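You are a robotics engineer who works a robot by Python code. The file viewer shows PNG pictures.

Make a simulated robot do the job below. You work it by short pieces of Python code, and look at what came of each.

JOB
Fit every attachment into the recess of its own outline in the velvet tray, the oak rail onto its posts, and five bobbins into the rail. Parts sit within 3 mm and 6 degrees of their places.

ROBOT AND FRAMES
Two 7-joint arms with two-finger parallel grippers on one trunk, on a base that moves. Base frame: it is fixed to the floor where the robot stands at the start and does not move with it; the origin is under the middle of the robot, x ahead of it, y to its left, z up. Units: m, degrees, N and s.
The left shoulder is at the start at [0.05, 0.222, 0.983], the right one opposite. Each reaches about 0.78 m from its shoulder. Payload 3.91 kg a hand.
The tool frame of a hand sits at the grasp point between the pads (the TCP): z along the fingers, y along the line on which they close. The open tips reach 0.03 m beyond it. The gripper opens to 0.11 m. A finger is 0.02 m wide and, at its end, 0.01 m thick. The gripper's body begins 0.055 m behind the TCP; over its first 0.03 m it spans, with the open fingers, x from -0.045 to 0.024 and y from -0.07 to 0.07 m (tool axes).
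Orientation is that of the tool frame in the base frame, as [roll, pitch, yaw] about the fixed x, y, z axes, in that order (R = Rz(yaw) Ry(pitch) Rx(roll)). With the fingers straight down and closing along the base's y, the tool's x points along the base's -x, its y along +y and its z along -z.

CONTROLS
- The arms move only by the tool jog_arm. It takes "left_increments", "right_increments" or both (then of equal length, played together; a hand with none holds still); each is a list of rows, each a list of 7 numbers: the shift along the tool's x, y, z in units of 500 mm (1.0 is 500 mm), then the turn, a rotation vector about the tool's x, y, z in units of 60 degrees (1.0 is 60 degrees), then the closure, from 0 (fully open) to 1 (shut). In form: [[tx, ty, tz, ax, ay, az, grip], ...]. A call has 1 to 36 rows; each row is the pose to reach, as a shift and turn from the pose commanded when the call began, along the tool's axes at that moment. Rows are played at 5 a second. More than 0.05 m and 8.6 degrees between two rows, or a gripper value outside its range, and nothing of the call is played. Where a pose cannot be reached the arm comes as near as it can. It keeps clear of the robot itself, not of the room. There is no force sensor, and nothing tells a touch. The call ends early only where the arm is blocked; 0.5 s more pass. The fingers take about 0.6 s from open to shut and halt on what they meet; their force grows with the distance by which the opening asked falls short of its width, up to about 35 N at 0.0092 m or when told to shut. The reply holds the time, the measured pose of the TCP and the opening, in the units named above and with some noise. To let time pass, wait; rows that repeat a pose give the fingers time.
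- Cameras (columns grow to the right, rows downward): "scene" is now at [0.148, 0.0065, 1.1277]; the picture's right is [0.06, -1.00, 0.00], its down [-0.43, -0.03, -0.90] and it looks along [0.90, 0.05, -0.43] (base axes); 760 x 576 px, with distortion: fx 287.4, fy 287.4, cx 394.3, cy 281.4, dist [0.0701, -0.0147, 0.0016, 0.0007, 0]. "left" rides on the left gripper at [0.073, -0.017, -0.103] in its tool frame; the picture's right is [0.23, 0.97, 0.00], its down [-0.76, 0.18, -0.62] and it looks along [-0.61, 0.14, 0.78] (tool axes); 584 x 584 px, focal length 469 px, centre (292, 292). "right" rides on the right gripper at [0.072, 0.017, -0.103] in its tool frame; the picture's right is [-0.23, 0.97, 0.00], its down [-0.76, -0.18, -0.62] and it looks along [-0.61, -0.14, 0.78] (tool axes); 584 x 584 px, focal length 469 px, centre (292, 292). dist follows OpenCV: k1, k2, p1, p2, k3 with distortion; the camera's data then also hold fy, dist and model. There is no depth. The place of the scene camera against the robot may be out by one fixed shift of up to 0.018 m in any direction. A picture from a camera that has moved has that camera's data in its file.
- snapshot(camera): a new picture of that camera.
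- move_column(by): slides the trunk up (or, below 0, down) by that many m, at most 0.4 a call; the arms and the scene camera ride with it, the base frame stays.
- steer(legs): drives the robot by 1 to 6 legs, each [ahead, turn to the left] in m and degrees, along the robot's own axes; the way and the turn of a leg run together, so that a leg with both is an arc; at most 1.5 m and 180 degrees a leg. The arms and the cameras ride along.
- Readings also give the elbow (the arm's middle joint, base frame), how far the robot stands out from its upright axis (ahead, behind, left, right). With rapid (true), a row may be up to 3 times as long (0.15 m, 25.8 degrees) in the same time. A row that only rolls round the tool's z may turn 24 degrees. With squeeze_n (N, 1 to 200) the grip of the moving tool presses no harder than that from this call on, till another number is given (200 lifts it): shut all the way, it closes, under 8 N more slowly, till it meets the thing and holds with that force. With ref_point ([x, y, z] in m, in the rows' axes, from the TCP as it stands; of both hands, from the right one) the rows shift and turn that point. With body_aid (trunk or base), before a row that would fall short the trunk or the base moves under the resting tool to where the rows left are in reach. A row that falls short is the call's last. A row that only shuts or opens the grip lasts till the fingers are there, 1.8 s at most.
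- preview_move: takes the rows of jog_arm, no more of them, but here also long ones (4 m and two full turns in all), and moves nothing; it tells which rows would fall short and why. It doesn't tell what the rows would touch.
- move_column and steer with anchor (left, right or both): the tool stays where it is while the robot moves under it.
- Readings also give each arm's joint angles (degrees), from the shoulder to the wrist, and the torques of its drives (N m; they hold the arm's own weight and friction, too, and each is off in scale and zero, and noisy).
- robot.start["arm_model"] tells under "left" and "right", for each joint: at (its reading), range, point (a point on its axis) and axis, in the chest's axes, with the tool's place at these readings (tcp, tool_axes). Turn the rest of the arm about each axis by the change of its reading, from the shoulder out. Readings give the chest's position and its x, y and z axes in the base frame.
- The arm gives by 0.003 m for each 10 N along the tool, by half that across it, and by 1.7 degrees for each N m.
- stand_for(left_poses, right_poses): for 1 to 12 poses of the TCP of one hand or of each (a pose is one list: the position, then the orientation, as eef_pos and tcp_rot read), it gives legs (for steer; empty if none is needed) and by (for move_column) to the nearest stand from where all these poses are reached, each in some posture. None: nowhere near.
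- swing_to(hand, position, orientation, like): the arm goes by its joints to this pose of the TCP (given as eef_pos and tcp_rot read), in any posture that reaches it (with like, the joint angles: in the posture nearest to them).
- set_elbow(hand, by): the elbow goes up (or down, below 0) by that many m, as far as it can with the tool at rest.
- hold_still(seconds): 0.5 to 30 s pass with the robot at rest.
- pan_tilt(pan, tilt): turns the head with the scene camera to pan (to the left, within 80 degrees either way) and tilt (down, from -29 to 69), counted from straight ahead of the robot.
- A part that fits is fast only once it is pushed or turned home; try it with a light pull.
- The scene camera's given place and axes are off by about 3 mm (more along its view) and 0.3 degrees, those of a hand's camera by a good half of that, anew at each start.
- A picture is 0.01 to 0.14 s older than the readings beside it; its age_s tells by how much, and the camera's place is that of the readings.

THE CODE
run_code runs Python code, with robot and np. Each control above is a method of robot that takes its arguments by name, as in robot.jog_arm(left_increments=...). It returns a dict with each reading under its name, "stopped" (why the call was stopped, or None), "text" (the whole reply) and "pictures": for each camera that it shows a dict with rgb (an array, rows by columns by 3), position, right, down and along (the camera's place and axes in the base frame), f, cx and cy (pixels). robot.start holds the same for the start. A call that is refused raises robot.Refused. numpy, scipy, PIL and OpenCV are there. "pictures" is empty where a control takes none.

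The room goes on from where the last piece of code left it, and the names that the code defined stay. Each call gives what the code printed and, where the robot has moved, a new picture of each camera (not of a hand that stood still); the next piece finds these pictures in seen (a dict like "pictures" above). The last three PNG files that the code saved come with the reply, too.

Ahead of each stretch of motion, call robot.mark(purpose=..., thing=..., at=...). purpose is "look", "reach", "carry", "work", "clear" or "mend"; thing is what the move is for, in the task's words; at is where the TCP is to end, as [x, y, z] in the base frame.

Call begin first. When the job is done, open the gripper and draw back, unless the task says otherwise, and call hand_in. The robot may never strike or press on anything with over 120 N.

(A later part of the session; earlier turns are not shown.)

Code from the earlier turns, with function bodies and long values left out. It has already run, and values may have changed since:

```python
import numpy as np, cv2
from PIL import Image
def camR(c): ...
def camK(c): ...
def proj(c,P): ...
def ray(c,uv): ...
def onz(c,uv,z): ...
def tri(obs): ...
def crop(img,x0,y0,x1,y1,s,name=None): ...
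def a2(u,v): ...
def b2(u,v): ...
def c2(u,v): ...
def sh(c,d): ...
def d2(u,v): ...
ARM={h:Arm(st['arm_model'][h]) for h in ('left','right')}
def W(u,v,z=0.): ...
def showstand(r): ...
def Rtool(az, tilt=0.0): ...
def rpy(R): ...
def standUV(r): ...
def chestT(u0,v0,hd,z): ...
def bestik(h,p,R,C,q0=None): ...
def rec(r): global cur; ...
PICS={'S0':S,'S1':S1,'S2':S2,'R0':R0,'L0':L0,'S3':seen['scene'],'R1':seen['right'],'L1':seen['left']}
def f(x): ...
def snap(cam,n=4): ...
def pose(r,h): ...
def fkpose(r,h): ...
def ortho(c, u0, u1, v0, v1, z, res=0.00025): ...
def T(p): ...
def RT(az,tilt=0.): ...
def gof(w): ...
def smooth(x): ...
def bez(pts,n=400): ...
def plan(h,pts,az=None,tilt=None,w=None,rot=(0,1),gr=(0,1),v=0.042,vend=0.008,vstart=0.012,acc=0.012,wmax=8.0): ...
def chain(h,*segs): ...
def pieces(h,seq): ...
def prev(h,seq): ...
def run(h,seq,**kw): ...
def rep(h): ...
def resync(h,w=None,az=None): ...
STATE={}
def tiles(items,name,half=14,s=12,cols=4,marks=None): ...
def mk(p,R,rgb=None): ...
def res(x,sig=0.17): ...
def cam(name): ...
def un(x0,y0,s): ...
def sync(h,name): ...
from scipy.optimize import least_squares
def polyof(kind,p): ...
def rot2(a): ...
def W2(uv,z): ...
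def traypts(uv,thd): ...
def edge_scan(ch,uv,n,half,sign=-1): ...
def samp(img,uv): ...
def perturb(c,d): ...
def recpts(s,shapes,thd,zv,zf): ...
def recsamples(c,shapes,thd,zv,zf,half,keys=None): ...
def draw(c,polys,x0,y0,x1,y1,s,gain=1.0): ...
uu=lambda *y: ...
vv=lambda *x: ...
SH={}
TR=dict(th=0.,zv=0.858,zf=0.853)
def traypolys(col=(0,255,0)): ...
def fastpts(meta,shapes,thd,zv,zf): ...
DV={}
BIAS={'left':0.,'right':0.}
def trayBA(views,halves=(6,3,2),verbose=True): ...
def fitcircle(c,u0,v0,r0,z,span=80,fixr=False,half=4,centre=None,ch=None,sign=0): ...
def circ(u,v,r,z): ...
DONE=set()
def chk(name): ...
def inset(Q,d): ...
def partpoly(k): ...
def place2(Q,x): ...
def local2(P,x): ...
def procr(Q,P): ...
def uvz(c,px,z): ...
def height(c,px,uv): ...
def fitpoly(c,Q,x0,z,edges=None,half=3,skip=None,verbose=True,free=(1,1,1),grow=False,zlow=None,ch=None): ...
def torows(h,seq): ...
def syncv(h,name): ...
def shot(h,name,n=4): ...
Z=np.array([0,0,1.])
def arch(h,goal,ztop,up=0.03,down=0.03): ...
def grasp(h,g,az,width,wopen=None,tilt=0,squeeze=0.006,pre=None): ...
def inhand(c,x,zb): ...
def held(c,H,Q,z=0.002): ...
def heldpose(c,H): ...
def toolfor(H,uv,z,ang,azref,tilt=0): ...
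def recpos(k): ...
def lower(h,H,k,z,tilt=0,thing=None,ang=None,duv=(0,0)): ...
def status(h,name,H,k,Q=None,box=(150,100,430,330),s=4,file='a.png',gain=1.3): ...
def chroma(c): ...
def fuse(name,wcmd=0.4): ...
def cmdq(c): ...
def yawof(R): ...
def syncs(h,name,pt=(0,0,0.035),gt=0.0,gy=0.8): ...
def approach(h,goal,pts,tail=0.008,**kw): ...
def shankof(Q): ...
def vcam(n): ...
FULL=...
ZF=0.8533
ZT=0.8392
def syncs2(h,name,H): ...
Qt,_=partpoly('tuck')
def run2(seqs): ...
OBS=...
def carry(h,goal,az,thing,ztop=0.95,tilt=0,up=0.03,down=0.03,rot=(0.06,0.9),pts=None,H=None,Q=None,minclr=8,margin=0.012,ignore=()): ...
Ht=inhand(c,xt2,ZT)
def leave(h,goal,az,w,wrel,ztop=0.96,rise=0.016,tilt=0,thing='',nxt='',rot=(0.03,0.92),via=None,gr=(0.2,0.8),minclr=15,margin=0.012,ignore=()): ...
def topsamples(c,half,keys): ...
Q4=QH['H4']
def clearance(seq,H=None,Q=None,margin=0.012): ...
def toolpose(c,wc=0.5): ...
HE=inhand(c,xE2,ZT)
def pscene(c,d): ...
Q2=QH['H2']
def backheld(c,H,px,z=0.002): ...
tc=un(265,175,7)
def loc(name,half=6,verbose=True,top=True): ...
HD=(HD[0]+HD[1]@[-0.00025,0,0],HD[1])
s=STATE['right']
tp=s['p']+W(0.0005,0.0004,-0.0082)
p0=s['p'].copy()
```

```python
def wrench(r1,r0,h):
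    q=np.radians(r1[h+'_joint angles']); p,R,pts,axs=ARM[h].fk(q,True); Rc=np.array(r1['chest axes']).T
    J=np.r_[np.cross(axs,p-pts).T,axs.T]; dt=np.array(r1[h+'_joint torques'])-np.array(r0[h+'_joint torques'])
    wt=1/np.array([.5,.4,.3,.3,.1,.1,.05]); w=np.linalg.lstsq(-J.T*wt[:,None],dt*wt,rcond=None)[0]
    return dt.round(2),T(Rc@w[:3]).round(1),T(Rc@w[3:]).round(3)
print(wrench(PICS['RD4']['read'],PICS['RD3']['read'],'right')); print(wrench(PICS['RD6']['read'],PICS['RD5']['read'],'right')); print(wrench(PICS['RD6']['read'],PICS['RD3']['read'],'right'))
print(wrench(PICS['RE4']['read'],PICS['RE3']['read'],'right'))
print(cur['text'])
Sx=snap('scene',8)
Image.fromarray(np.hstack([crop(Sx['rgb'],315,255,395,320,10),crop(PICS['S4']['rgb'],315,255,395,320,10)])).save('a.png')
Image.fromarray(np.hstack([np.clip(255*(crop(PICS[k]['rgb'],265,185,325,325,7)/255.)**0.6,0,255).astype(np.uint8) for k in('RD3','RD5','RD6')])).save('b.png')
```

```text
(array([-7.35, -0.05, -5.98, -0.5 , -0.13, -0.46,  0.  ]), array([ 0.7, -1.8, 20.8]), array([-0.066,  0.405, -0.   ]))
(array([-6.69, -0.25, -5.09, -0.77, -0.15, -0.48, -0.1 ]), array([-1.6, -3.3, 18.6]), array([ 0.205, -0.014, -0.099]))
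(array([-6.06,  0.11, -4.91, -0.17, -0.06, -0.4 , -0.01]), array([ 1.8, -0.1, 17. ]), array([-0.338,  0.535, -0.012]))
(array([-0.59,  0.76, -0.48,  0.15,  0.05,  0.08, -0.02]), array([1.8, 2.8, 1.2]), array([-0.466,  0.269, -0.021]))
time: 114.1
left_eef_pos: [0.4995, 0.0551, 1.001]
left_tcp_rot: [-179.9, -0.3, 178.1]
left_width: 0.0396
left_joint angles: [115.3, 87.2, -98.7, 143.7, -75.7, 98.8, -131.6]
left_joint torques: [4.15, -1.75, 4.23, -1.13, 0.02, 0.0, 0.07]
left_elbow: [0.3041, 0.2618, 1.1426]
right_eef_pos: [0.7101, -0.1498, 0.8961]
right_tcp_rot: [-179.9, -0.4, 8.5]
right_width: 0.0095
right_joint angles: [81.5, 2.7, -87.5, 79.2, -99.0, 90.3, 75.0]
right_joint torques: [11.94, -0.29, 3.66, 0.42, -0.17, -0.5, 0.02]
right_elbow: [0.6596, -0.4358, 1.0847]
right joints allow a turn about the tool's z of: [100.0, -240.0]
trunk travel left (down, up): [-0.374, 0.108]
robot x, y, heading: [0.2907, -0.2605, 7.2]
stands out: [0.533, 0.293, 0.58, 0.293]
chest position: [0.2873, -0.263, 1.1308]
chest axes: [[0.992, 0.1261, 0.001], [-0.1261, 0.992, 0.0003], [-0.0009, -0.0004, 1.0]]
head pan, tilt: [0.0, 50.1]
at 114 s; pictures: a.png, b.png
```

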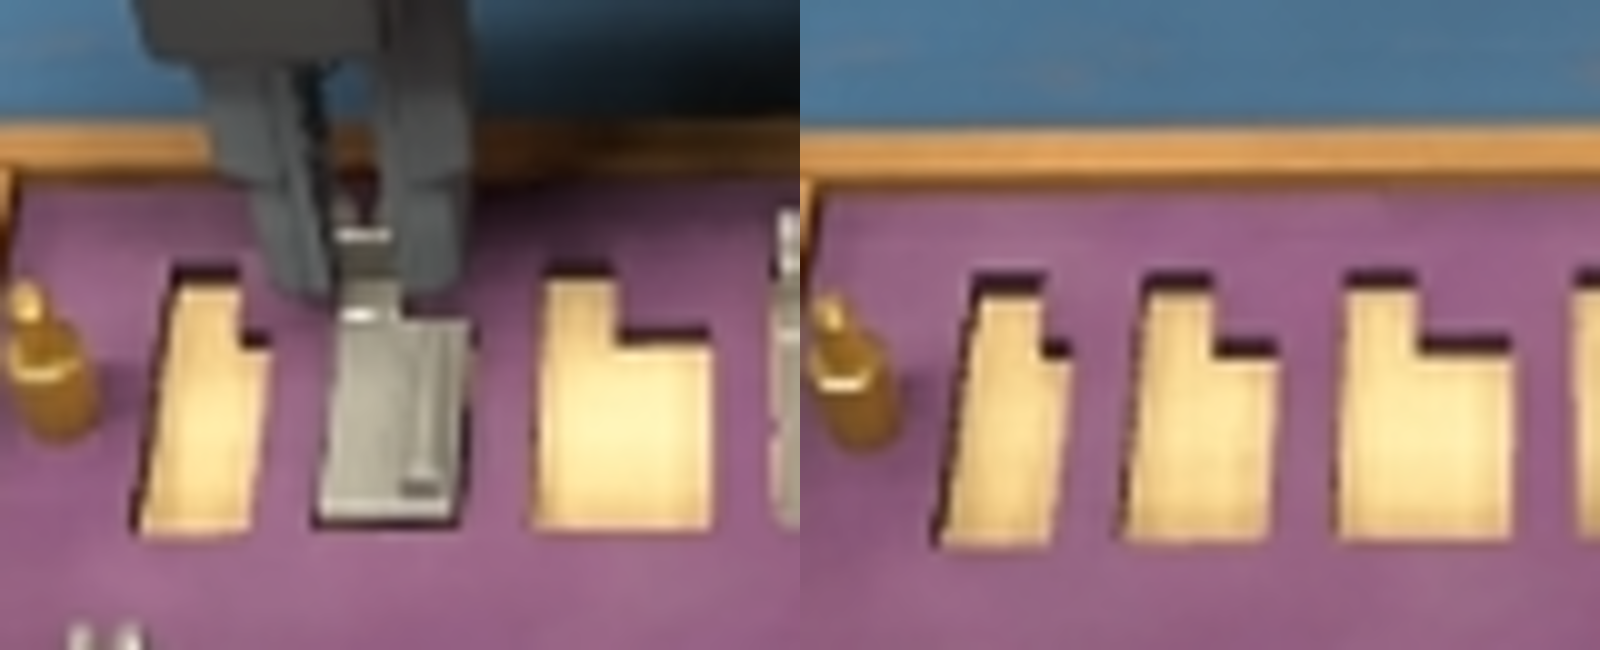

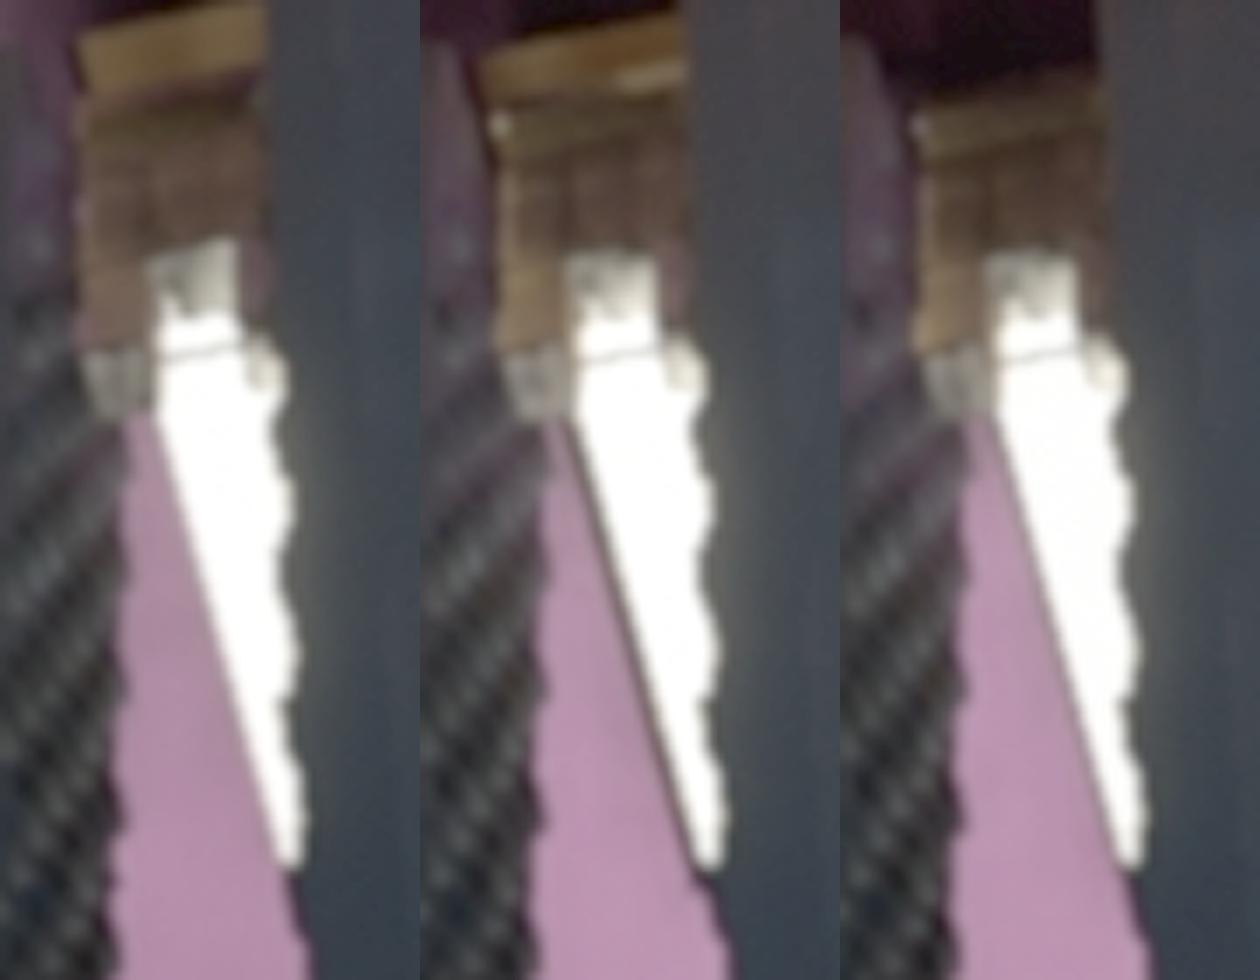

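```python
p0=STATE['right']['p'].copy(); tp=p0+W(-0.0006,-0.0005,0.0046)
robot.mark(purpose="mend",thing="second narrowest hemmer",at=tp.tolist())
run('right',chain('right',[dict(p=p0+Z*0.0035),dict(p=p0+W(-0.0003,-0.0002,0.0052)),dict(p=p0+W(-0.0006,-0.0005,0.0052)),dict(p=tp)]))
shot('right','RD7'); c=status('right','RD7',HD,'H2',Q2,box=(200,160,420,330),s=5,gain=1.8)
print(wrench(PICS['RD7']['read'],PICS['RD5']['read'],'right'))
```

```text
right t 115.0 T [ 0.681  -0.2484  0.8957] err mm [-0.7  1.   0.1] rot err [ 0.   -0.2   0.17] w 0.0095 q [81.5, 2.9, -87.5, 79.7, -99.0, 90.3, 75.3] elbow [ 0.59 -0.52  1.09] chest z 1.1297
loc RD7 52 108 med [0.18, 1.21, 0.31] d [ 0.84 -0.09  0.66] [ 0.03 -0.1  -0.07] bias [-0.02  0.11  0.4 ] sd [0.15 0.11 0.2  0.12 0.13 0.08]
H2 off mm [-0.25 -0.57] z above floor 5.15 ang 0.21 tilt 0.31 cmd err [0.44 0.1  1.04]
(array([-0.5 ,  0.57,  0.16, -0.07, -0.06, -0.04, -0.04]), array([0.2, 1.7, 0.3]), array([-0.371,  0.086, -0.041]))
at 115 s; pictures: scene, a.png
```

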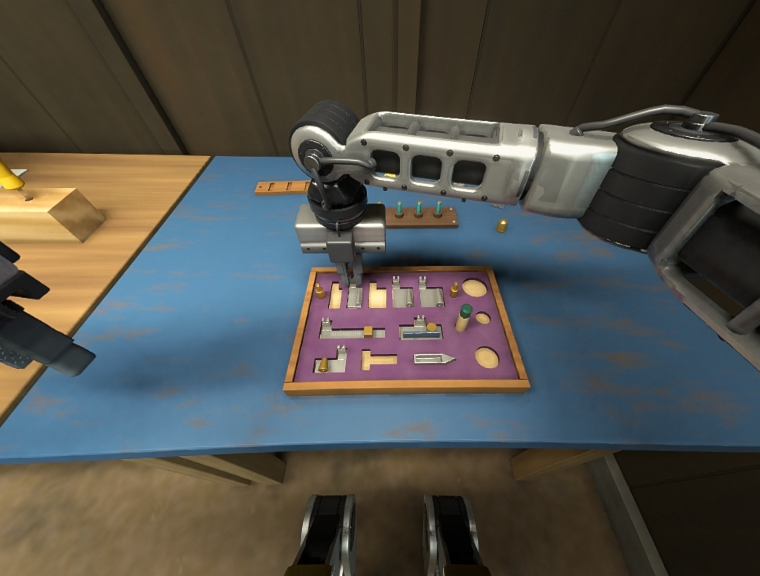

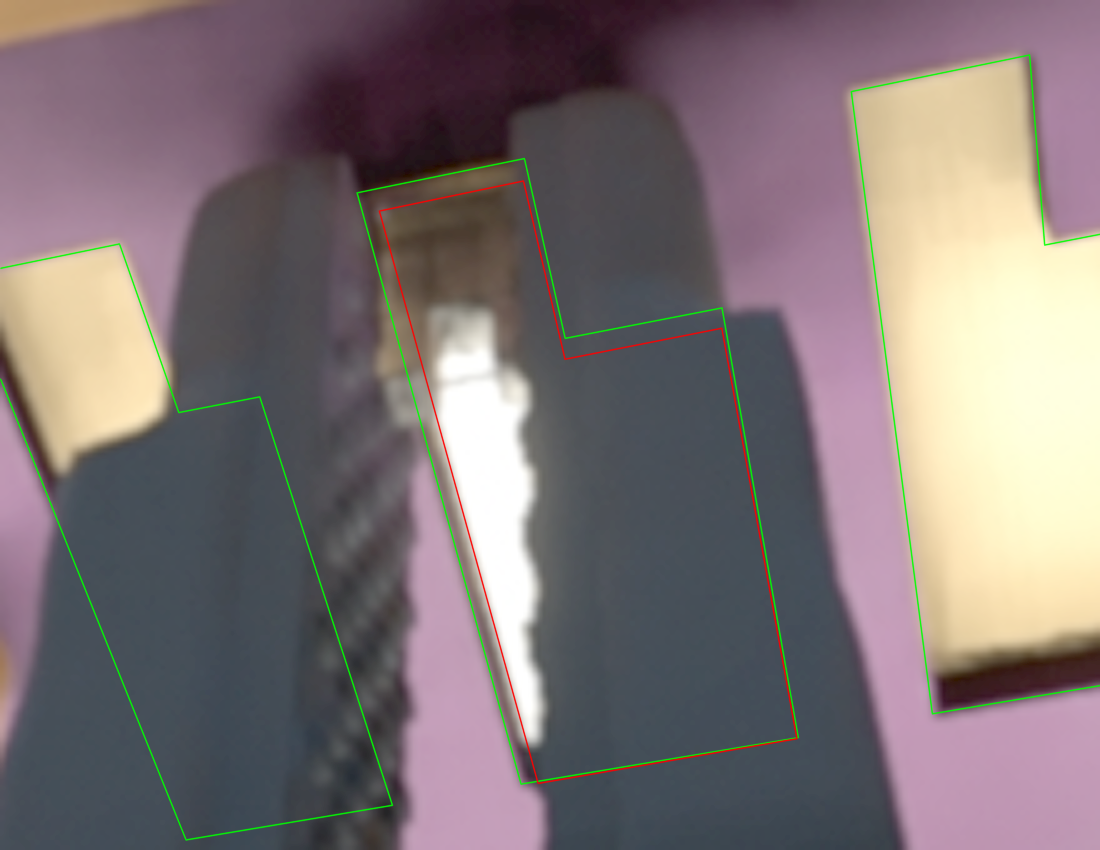

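```python
p0=STATE['right']['p'].copy(); tp=p0+W(-0.0001,0.0,-0.0052)
robot.mark(purpose="carry",thing="second narrowest hemmer",at=tp.tolist())
run('right',chain('right',[dict(p=p0+(tp-p0)*f) for f in (0.3,0.7,1)]))
shot('right','RD8'); c=status('right','RD8',HD,'H2',Q2,box=(200,160,420,330),s=5,gain=1.8)
print(wrench(PICS['RD8']['read'],PICS['RD5']['read'],'right'))
```

```text
right t 115.8 T [ 0.6804 -0.2491  0.8905] err mm [-1.2  0.3  0.1] rot err [ 0.1  -0.2   0.17] w 0.0095 q [81.0, 2.9, -87.9, 79.5, -99.3, 89.9, 75.1] elbow [ 0.59 -0.52  1.08] chest z 1.1298
loc RD8 65 104 med [0.21, 0.58, 0.32] d [1.64 0.06 0.33] [ 0.   -0.09 -0.08] bias [-0.04  0.16  0.69] sd [0.14 0.1  0.19 0.12 0.13 0.08]
H2 off mm [-0.15 -0.64] z above floor 0.2 ang 0.14 tilt 0.34 cmd err [ 0.67 -0.05  1.3 ]
(array([-1.48, -0.27, -1.05, -0.15, -0.07, -0.17, -0.03]), array([-0.5, -1.4,  4.1]), array([ 0.115,  0.01 , -0.03 ]))
at 116 s; pictures: scene, right, a.png
```

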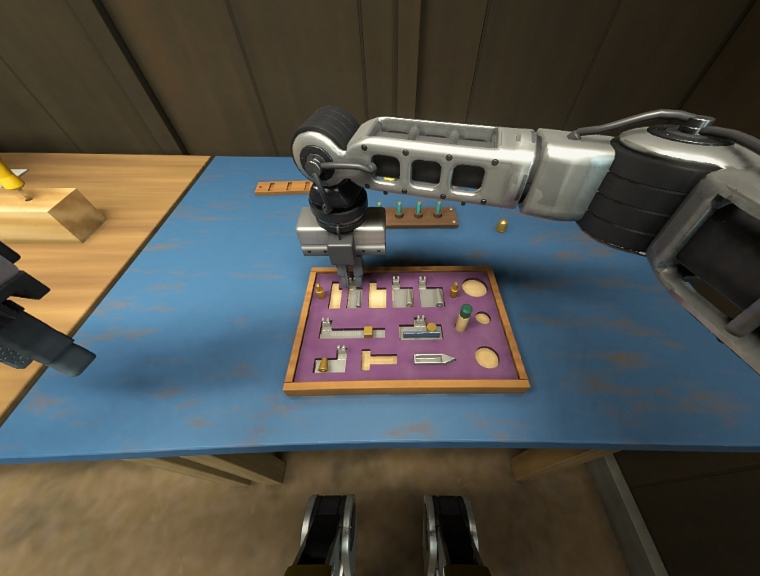

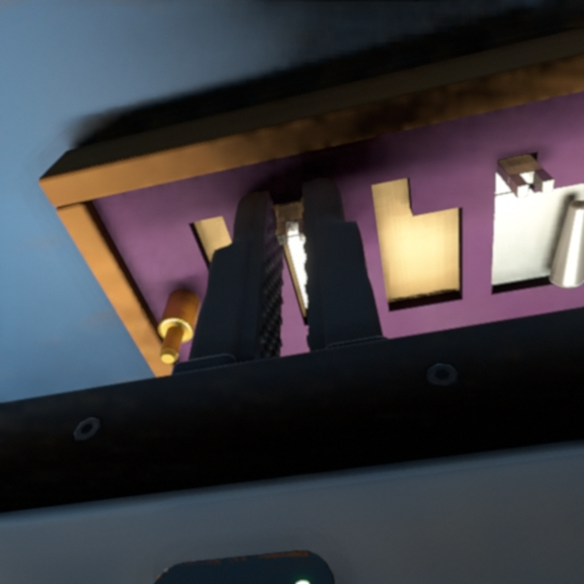

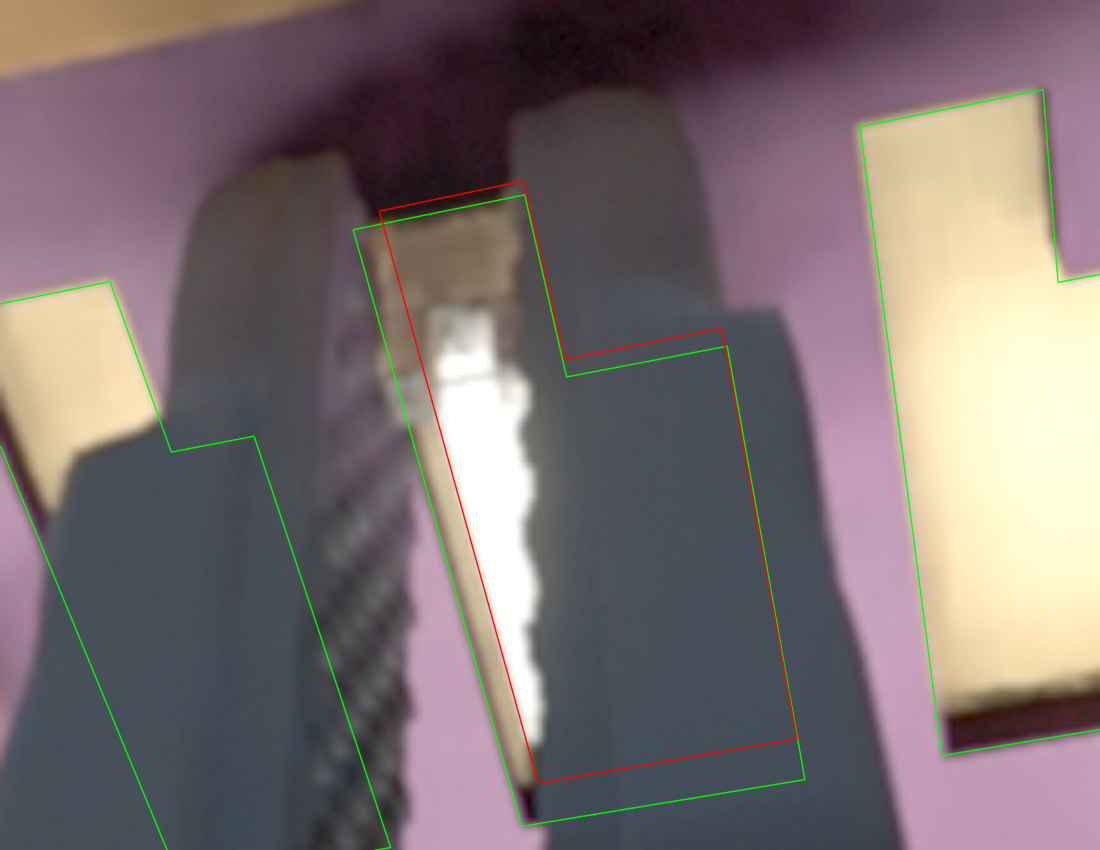

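```python
syncs('right','RD8',pt=HD[0],gy=0.5); STATE['right']['p']=STATE['right']['p']-Z*0.0008
gT=W(0.8353,-0.5345,0.908)
if leave('right',gT,az=-240,w=0.044,wrel=0.017,ztop=0.955,thing='second narrowest hemmer',nxt='thimble',ignore=('thimble0',)):
    DONE.add('H2'); shot('right','RT1'); c=fuse('RT1',0.3)
    Image.fromarray(draw(c,[(circ(0.8353,-0.5345,0.0099,ZT),(255,0,0))],230,110,370,250,7,1.3)).save('a.png')
```

```text
sync [ 0.88 -0.02  1.18] [ 0.11 -0.3   0.14]
rows 18 clearance {'postL': 88, 'postR': 118, 'thimble0': 14}
right t 116.4 T [ 0.6803 -0.249   0.89  ] err mm [-2.1  0.4 -0.7] rot err [ 0.1  -0.2   0.17] w 0.0173 q [80.9, 2.9, -87.9, 79.5, -99.4, 89.8, 75.1] elbow [ 0.59 -0.52  1.08] chest z 1.1298
right t 120.2 T [ 0.8349 -0.5345  0.9072] err mm [-0.4 -0.  -0.8] rot err [-0.09 -0.05  0.1 ] w 0.0434 q [83.2, 26.7, -82.4, 54.0, -97.7, 90.1, 86.2] elbow [ 0.57 -0.65  1.1 ] chest z 1.1298
at 120 s; pictures: scene, right, a.png
```

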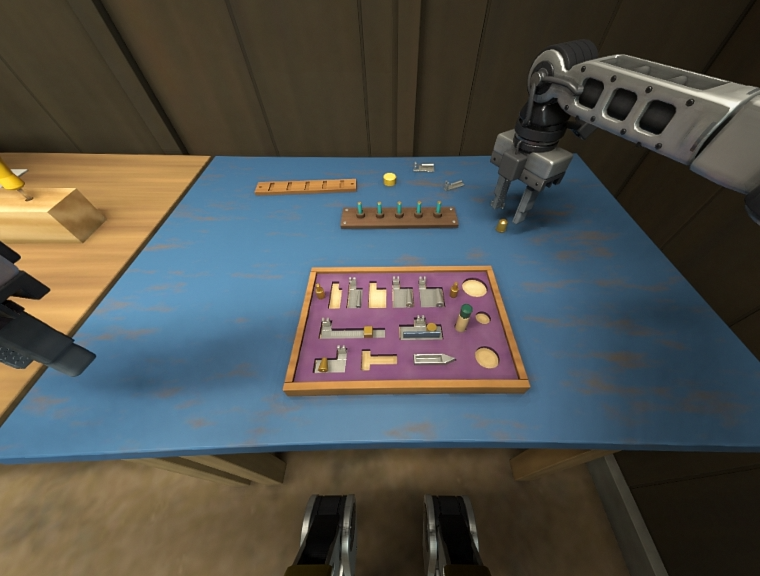

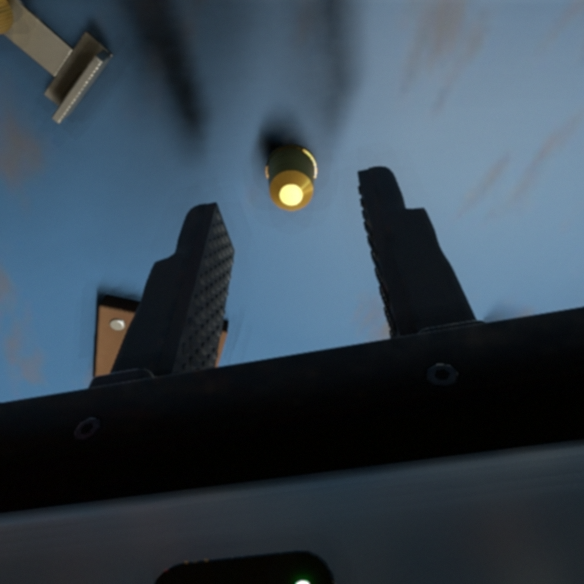

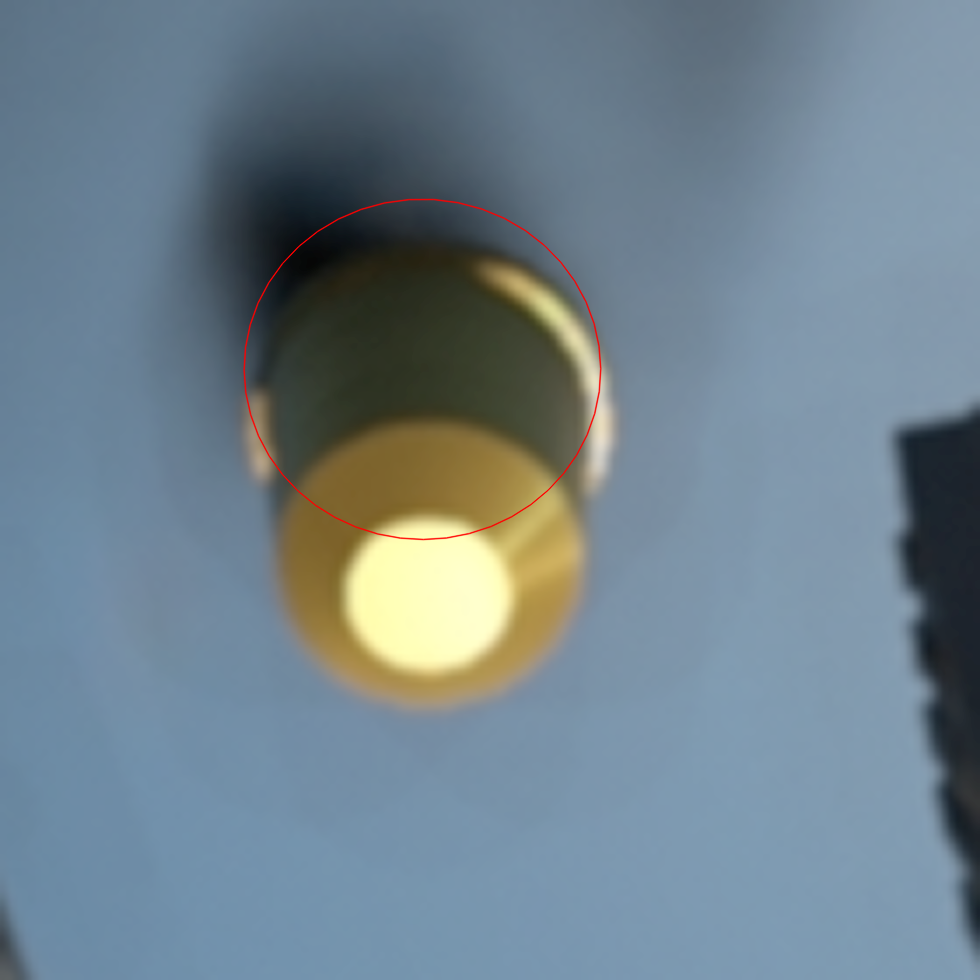

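```python
td=un(230,110,7)
def rb(c): r=c['rgb'].astype(np.float32); return r[...,0]-r[...,2]
c0_=uvz(c,[td(428,412)],ZT)[0]
for z in (ZT,ZT+0.001,ZT+0.002):
    xT,e=fitcircle(c,*c0_,0.0099,z,span=100,ch=rb(c),sign=-1); print(z,xT,e,height(c,td(429,594),xT[:2]),height(c,td(431,563),xT[:2]))
xT,e=fitcircle(c,*c0_,0.0099,ZT+0.0005,span=100,ch=rb(c),sign=-1)
hs=height(c,td(431,563),xT[:2])[0]; print(np.linalg.norm(np.diff(uvz(c,[td(277,563),td(585,563)],hs),axis=0)))
Image.fromarray(draw(c,[(circ(*xT,ZT+0.0005),(255,0,0))],230,110,370,250,5,1.3)).save('a.png')
```

```text
0.8392 [ 0.83402458 -0.53170732  0.01035377] 0.060433138210703195 (np.float64(0.8596917383069764), np.float64(0.00044468749219191443)) (np.float64(0.8561775238102455), np.float64(0.10137561979547229))
0.8402 [ 0.8341561  -0.53213576  0.01029239] 0.05666116561726069 (np.float64(0.8605816189097516), np.float64(0.00099846265924014)) (np.float64(0.8570877986134816), np.float64(0.10222798203966012))
0.8412 [ 0.83428573 -0.53256091  0.01023276] 0.05757355078621625 (np.float64(0.8614641640894247), np.float64(0.001588937829059649)) (np.float64(0.857990567629919), np.float64(0.10223253998876003))
0.0159903990927544
at 120 s; pictures: a.png
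```

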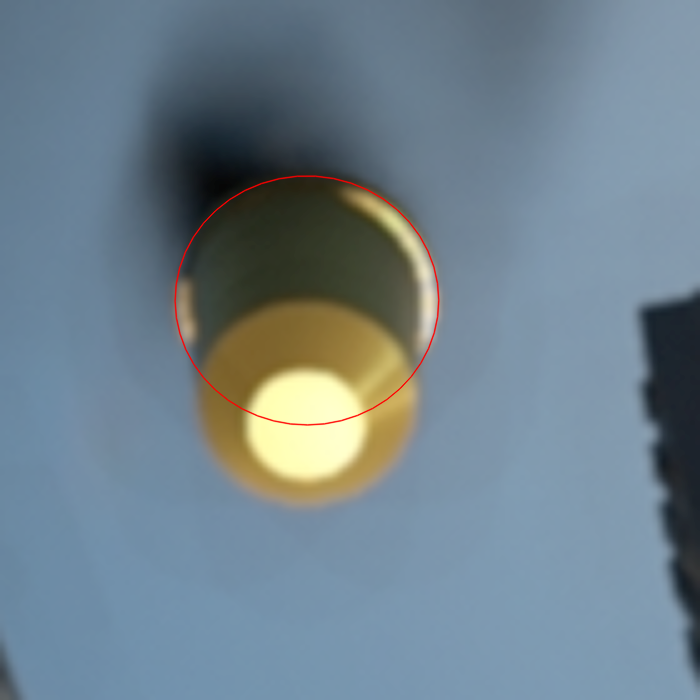

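```python
xT,e=fitcircle(c,*xT,ZT+0.0008,span=100,ch=rb(c),sign=-1); hT=height(c,td(429,594),xT[:2])[0]
syncs('right','RT1',gt=0.6)
g=W(xT[0],xT[1],ZT+0.009+0.03)
robot.mark(purpose="reach",thing="thimble",at=g.tolist())
grasp('right',g,-240,0.0178,wopen=0.03); shot('right','RT2'); c=fuse('RT2')
Image.fromarray(draw(c,[(circ(*xT,ZT+0.0008),(255,0,0)),(circ(xT[0],xT[1],0.0043,hT),(255,0,0))],230,140,370,280,7,1.6)).save('a.png')
```

```text
sync [-0.98  0.19  0.15] [-0.08 -0.01  0.13]
right t 121.9 T [ 0.835  -0.5312  0.877 ] err mm [ 0.9  0.9 -1.2] rot err [-0.14  0.04  0.1 ] w 0.0162 q [80.4, 25.7, -83.1, 52.6, -98.6, 87.0, 85.8] elbow [ 0.57 -0.64  1.08] chest z 1.1298
at 122 s; pictures: scene, right, a.png
```

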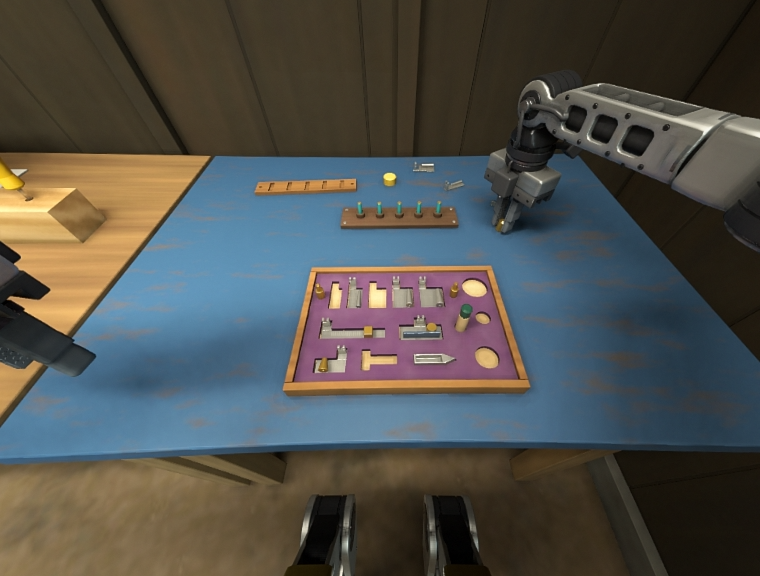

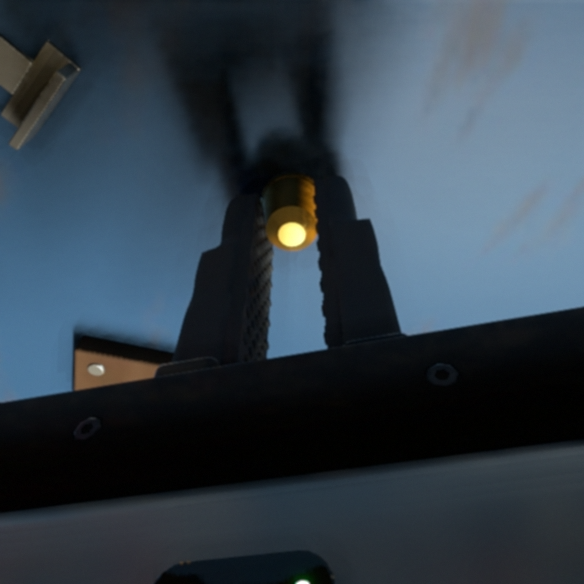

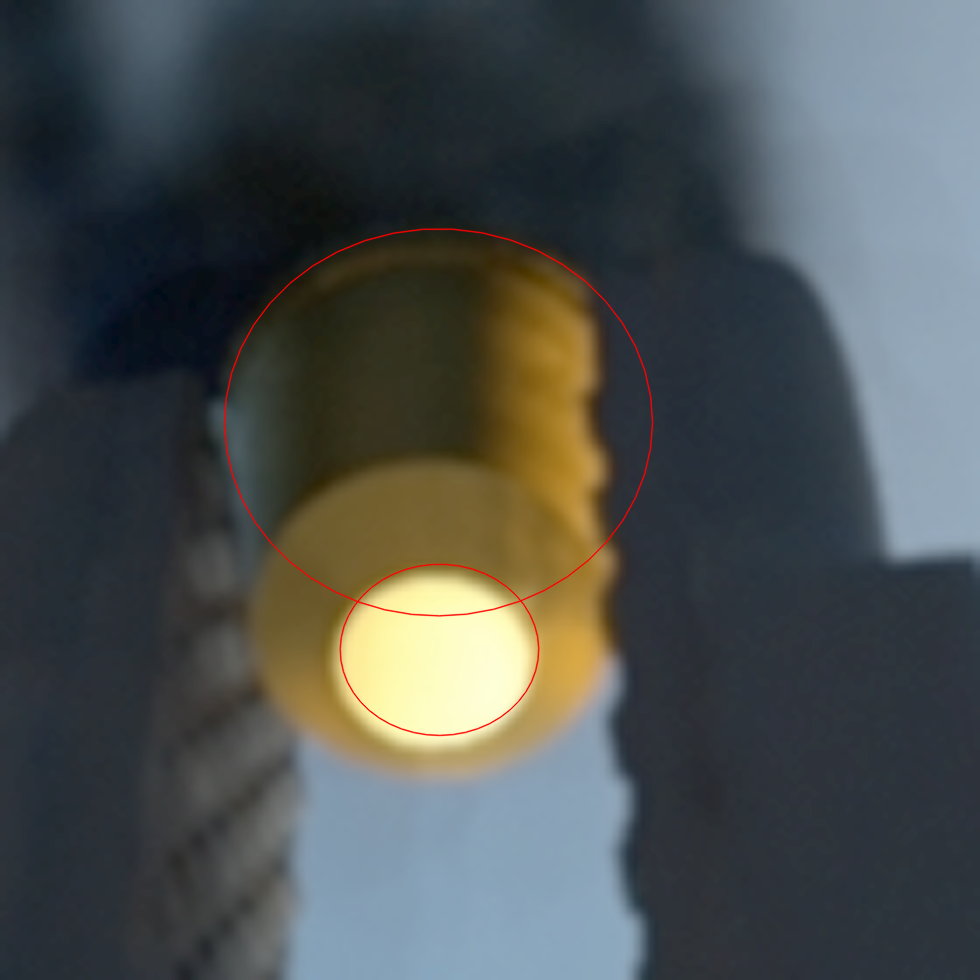

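```python
te=un(230,140,7); xT2=uvz(c,[te(434,660)],hT)[0]; print(xT2,xT,hT)
HT=inhand(c,np.r_[xT2,0],ZT); print(HT[0]*1000); QT=polyof('O',[0,0,0.01]); del OBS['thimble0']
tp=W(*recpos('thimble'),TR['zv']+0.004)-RT(-246)@HT[0]
if carry('right',tp,-246,'thimble',ztop=0.945,up=0.04,down=0.035,H=HT,Q=QT,minclr=15,margin=0.008):
    shot('right','RT3'); c=status('right','RT3',HT,'thimble',np.c_[QT,[0.0008]*24],box=(170,110,450,340),s=5)
```

```text
[ 0.83420216 -0.53155041] [ 0.83412975 -0.53204945  0.010305  ] 0.8604024391996843
[-0.11395651 -0.2807747  38.78179025]
rows 14 clearance {'postR': 68, 'needle': 46}
right t 124.9 T [ 0.6139 -0.4482  0.9015] err mm [ 1.3 -0.2 -0.8] rot err [-0.17  0.14  0.2 ] w 0.0162 q [76.4, 43.8, -82.4, 119.6, -99.4, 93.3, 140.0] elbow [ 0.52 -0.72  1.08] chest z 1.1298
loc RT3 38 98 med [0.15, 0.4, 0.33] d [ 0.18  0.55 -0.66] [ 0.01  0.09 -0.12] bias [-0.13 -0.01  0.22] sd [0.13 0.1  0.14 0.11 0.11 0.06]
thimble off mm [ 0.2 -0.1] z above floor 9.15 ang -6.02 tilt 0.17 cmd err [ 0.33  0.01 -1.05]
at 125 s; pictures: scene, right, a.png
```

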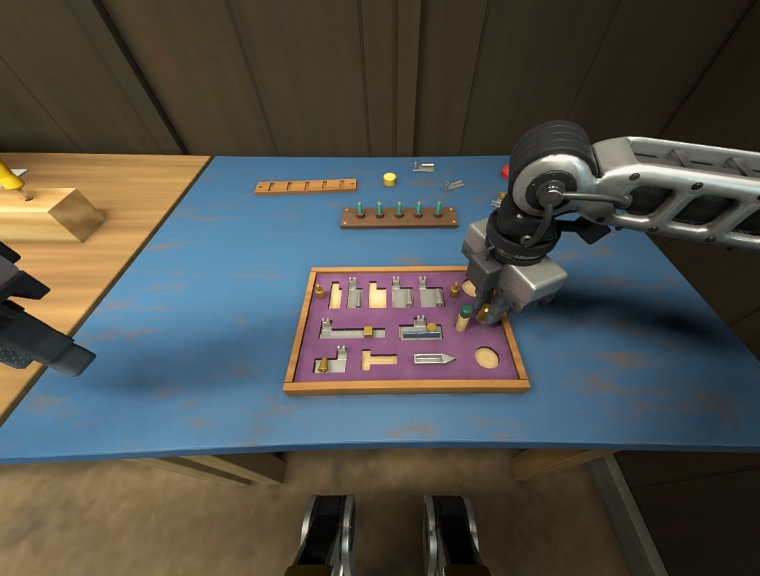

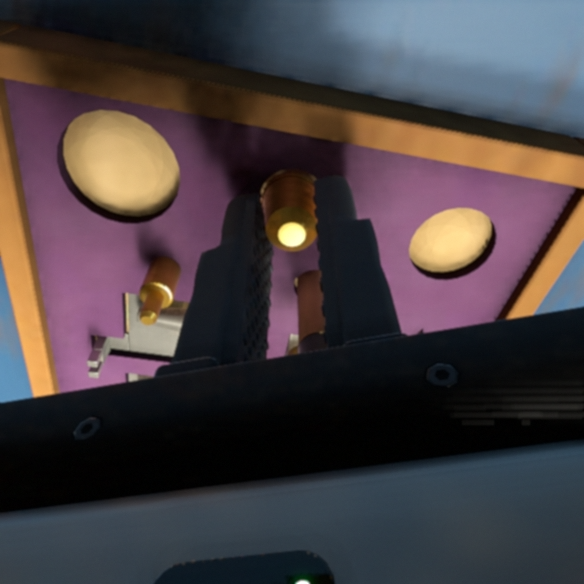

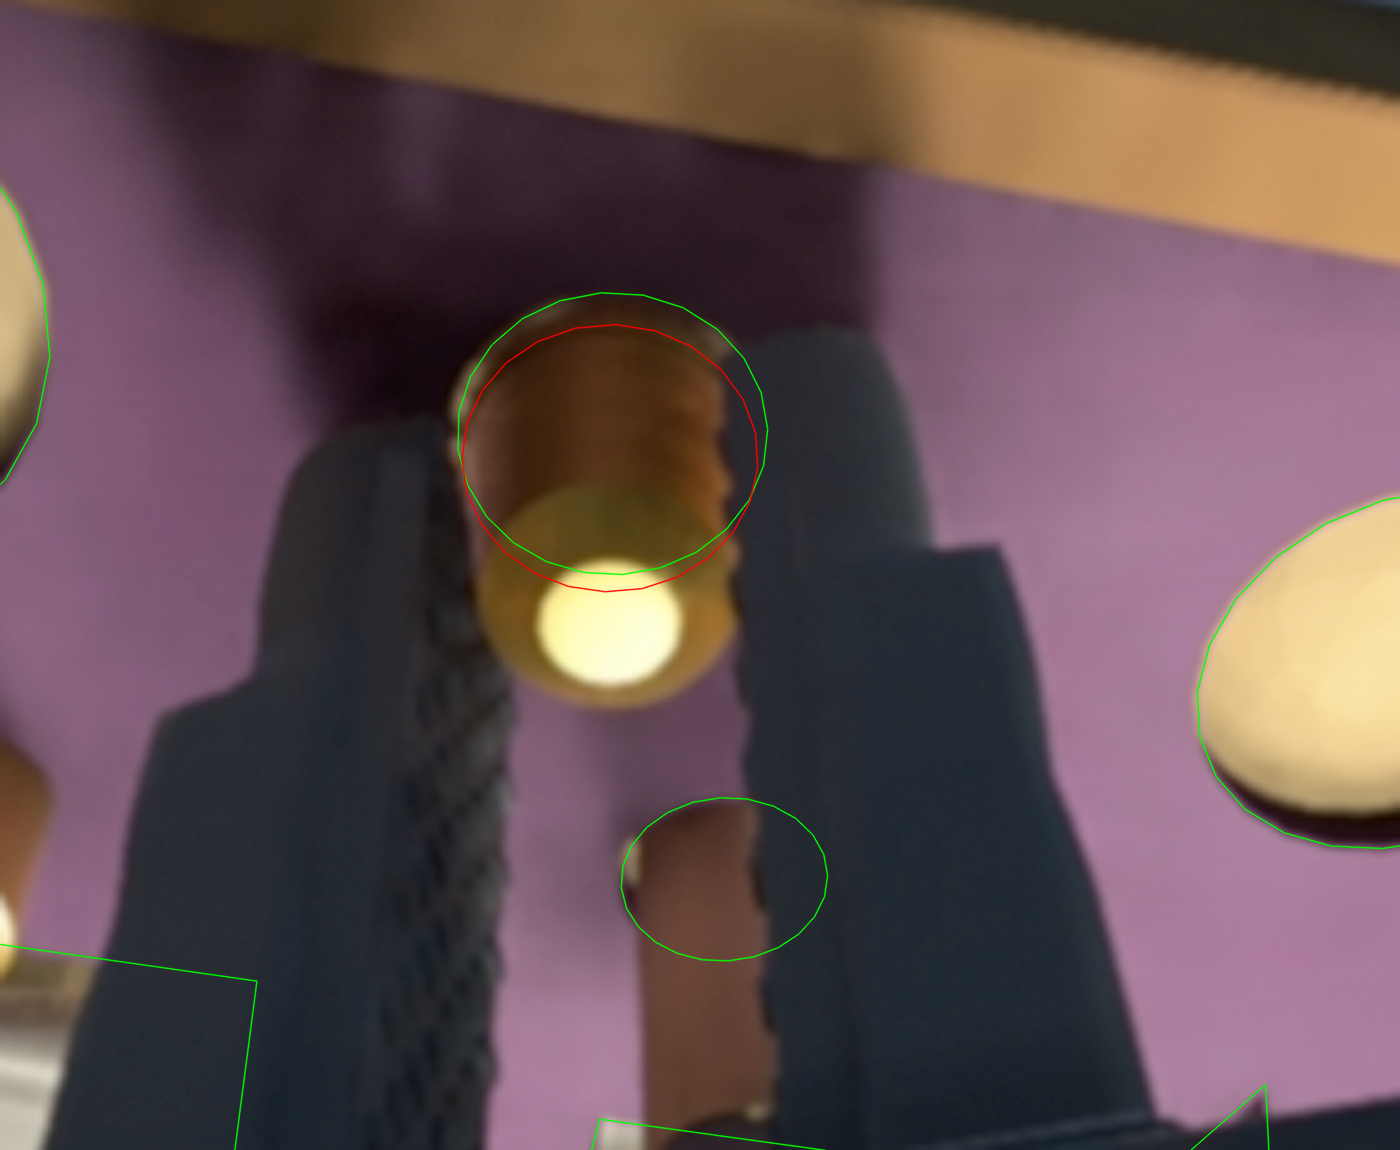

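```python
lib12=r'''
def seat(h,H,k,Q,name,thing,tilt=0,box=(170,110,450,340),s=4,ang=None,duv=(0,0),zend=-0.0005):
    st_=STATE[h]
    if SH[k][0]=='O' and ang is None: az=st_['az']; tp=W(*(recpos(k)+duv),ZF+0.0036)-RT(az,tilt)@H[0]
    else: tp,az=toolfor(H,recpos(k)+duv,ZF+0.0036,TR['th'],st_['az'],tilt)
    robot.mark(purpose="carry",thing=thing,at=(tp-Z*0.004).tolist())
    z0=st_['p'][2]; n=max(2,int(np.ceil((z0-tp[2])/0.0022))); zs=np.r_[z0-0.0007,np.linspace(z0-0.0007,tp[2],n)[1:]]
    run(h,chain(h,[dict(p=np.r_[tp[:2],zz],az=az,tilt=tilt) for zz in zs])); shot(h,name+'a'); c=status(h,name+'a',H,k,Q,box=box,s=s)
    o,a,_=heldpose(c,H)
    if o[2]-ZF>0.0053: print('not in'); return False
    p0=STATE[h]['p'].copy(); d=W(*(0.4*(recpos(k)+duv-o[:2])),ZF+zend-o[2])
    run(h,chain(h,[dict(p=p0+d*f) for f in (0.55,1)])); shot(h,name+'b'); status(h,name+'b',H,k,Q,box=box,s=s); return True
'''
open('lib12.py','w').write(lib12); exec(lib12)
syncs('right','RT3',pt=HT[0],gy=0.0)
seat('right',HT,'thimble',np.c_[QT,[0.0008]*24],'RT4','thimble')
```

```text
sync [ 0.2  -0.1  -1.05] [-0.16  0.19  0.08]
right t 125.8 T [ 0.614  -0.4477  0.8975] err mm [1.4 0.3 1.8] rot err [-0.13  0.05  0.2 ] w 0.0163 q [75.9, 43.8, -82.7, 119.5, -100.1, 93.0, 139.9] elbow [ 0.52 -0.72  1.08] chest z 1.1299
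loc RT4a 34 93 med [0.17, 0.36, 0.29] d [-0.24 -0.15 -0.56] [-0.03  0.1  -0.1 ] bias [-0.13  0.01  0.11] sd [0.12 0.1  0.13 0.1  0.11 0.06]
thimble off mm [0.04 0.06] z above floor 5.27 ang -6.0 tilt 0.13 cmd err [0.14 0.17 1.67]
right t 126.6 T [ 0.6119 -0.4471  0.8947] err mm [-0.6  0.9  4.8] rot err [ 0.21 -0.23  0.1 ] w 0.0162 q [75.4, 43.8, -82.8, 119.7, -100.7, 92.3, 140.1] elbow [ 0.51 -0.72  1.07] chest z 1.1294
loc RT4b 32 88 med [0.19, 0.36, 0.26] d [ 0.49  0.04 -0.52] [-0.08  0.12 -0.03] bias [-0.12  0.01  0.1 ] sd [0.12 0.09 0.13 0.11 0.11 0.06]
thimble off mm [-0.45  1.79] z above floor 2.2 ang -5.99 tilt 0.31 cmd err [-0.5   1.7   4.37]
at 127 s; pictures: scene, right, a.png
```

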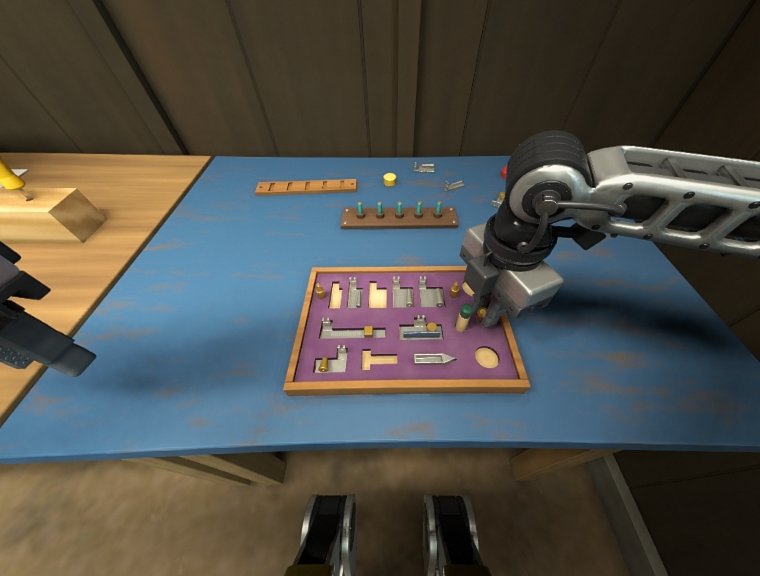

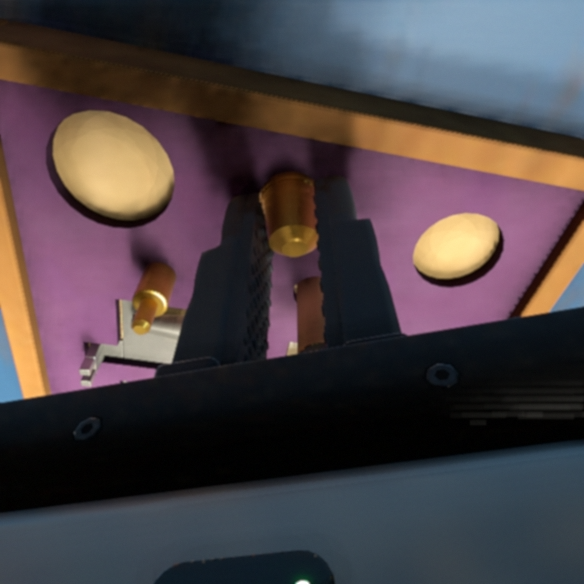

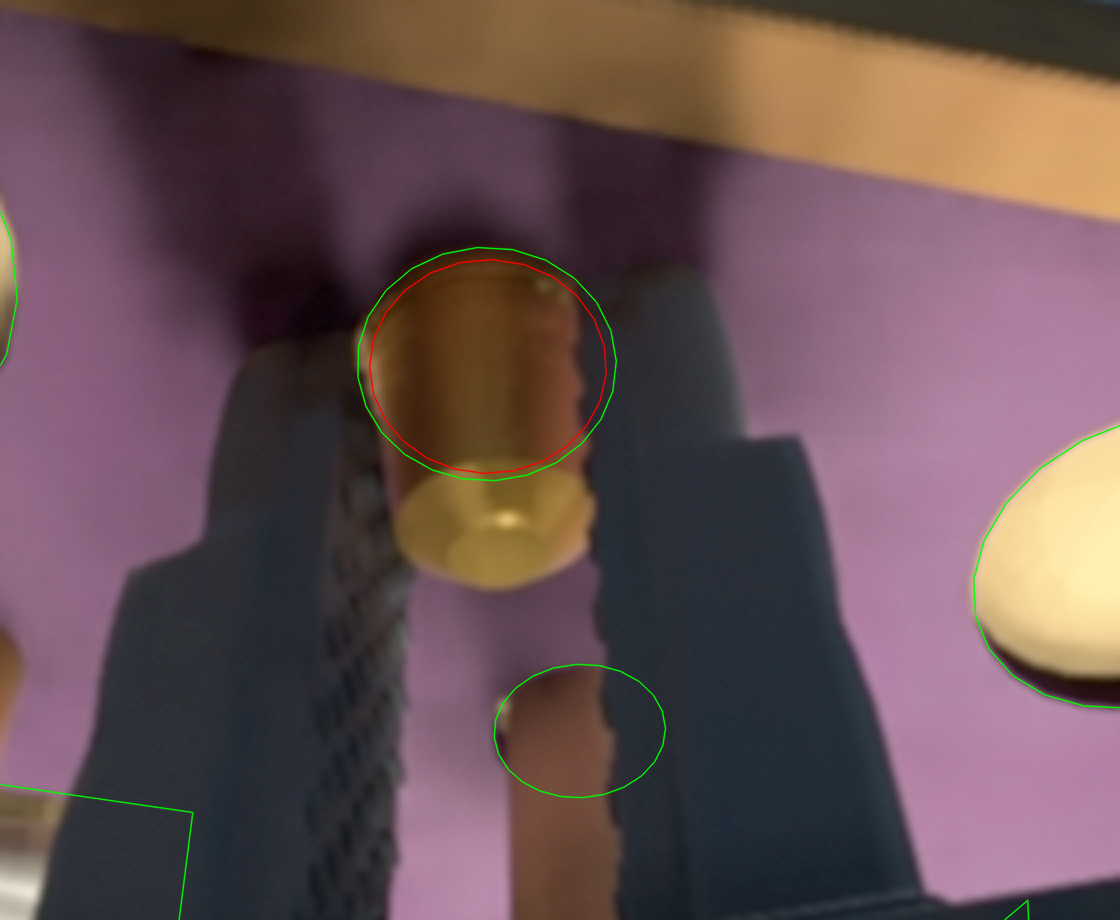

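```python
Image.fromarray(np.hstack([np.clip(255*(crop(PICS[k]['rgb'],250,160,330,270,7)/255.)**0.55,0,255).astype(np.uint8) for k in('RT3','RT4a','RT4b')])).save('a.png')
print(wrench(PICS['RT4a']['read'],PICS['RT3']['read'],'right'),wrench(PICS['RT4b']['read'],PICS['RT3']['read'],'right'))
Sx=snap('scene',8); crop(Sx['rgb'],450,285,520,340,14,'b.png');
```

```text
(array([-1.34,  0.13, -1.35, -0.25, -0.15, -0.01, -0.02]), array([-0. ,  0.1,  5. ]), array([ 0.019,  0.141, -0.021])) (array([-4.09,  1.75, -4.05, -1.04, -0.38,  0.39,  0.08]), array([ 0.9,  4.2, 14.2]), array([-0.317,  0.444,  0.08 ]))
at 127 s; pictures: a.png, b.png
```

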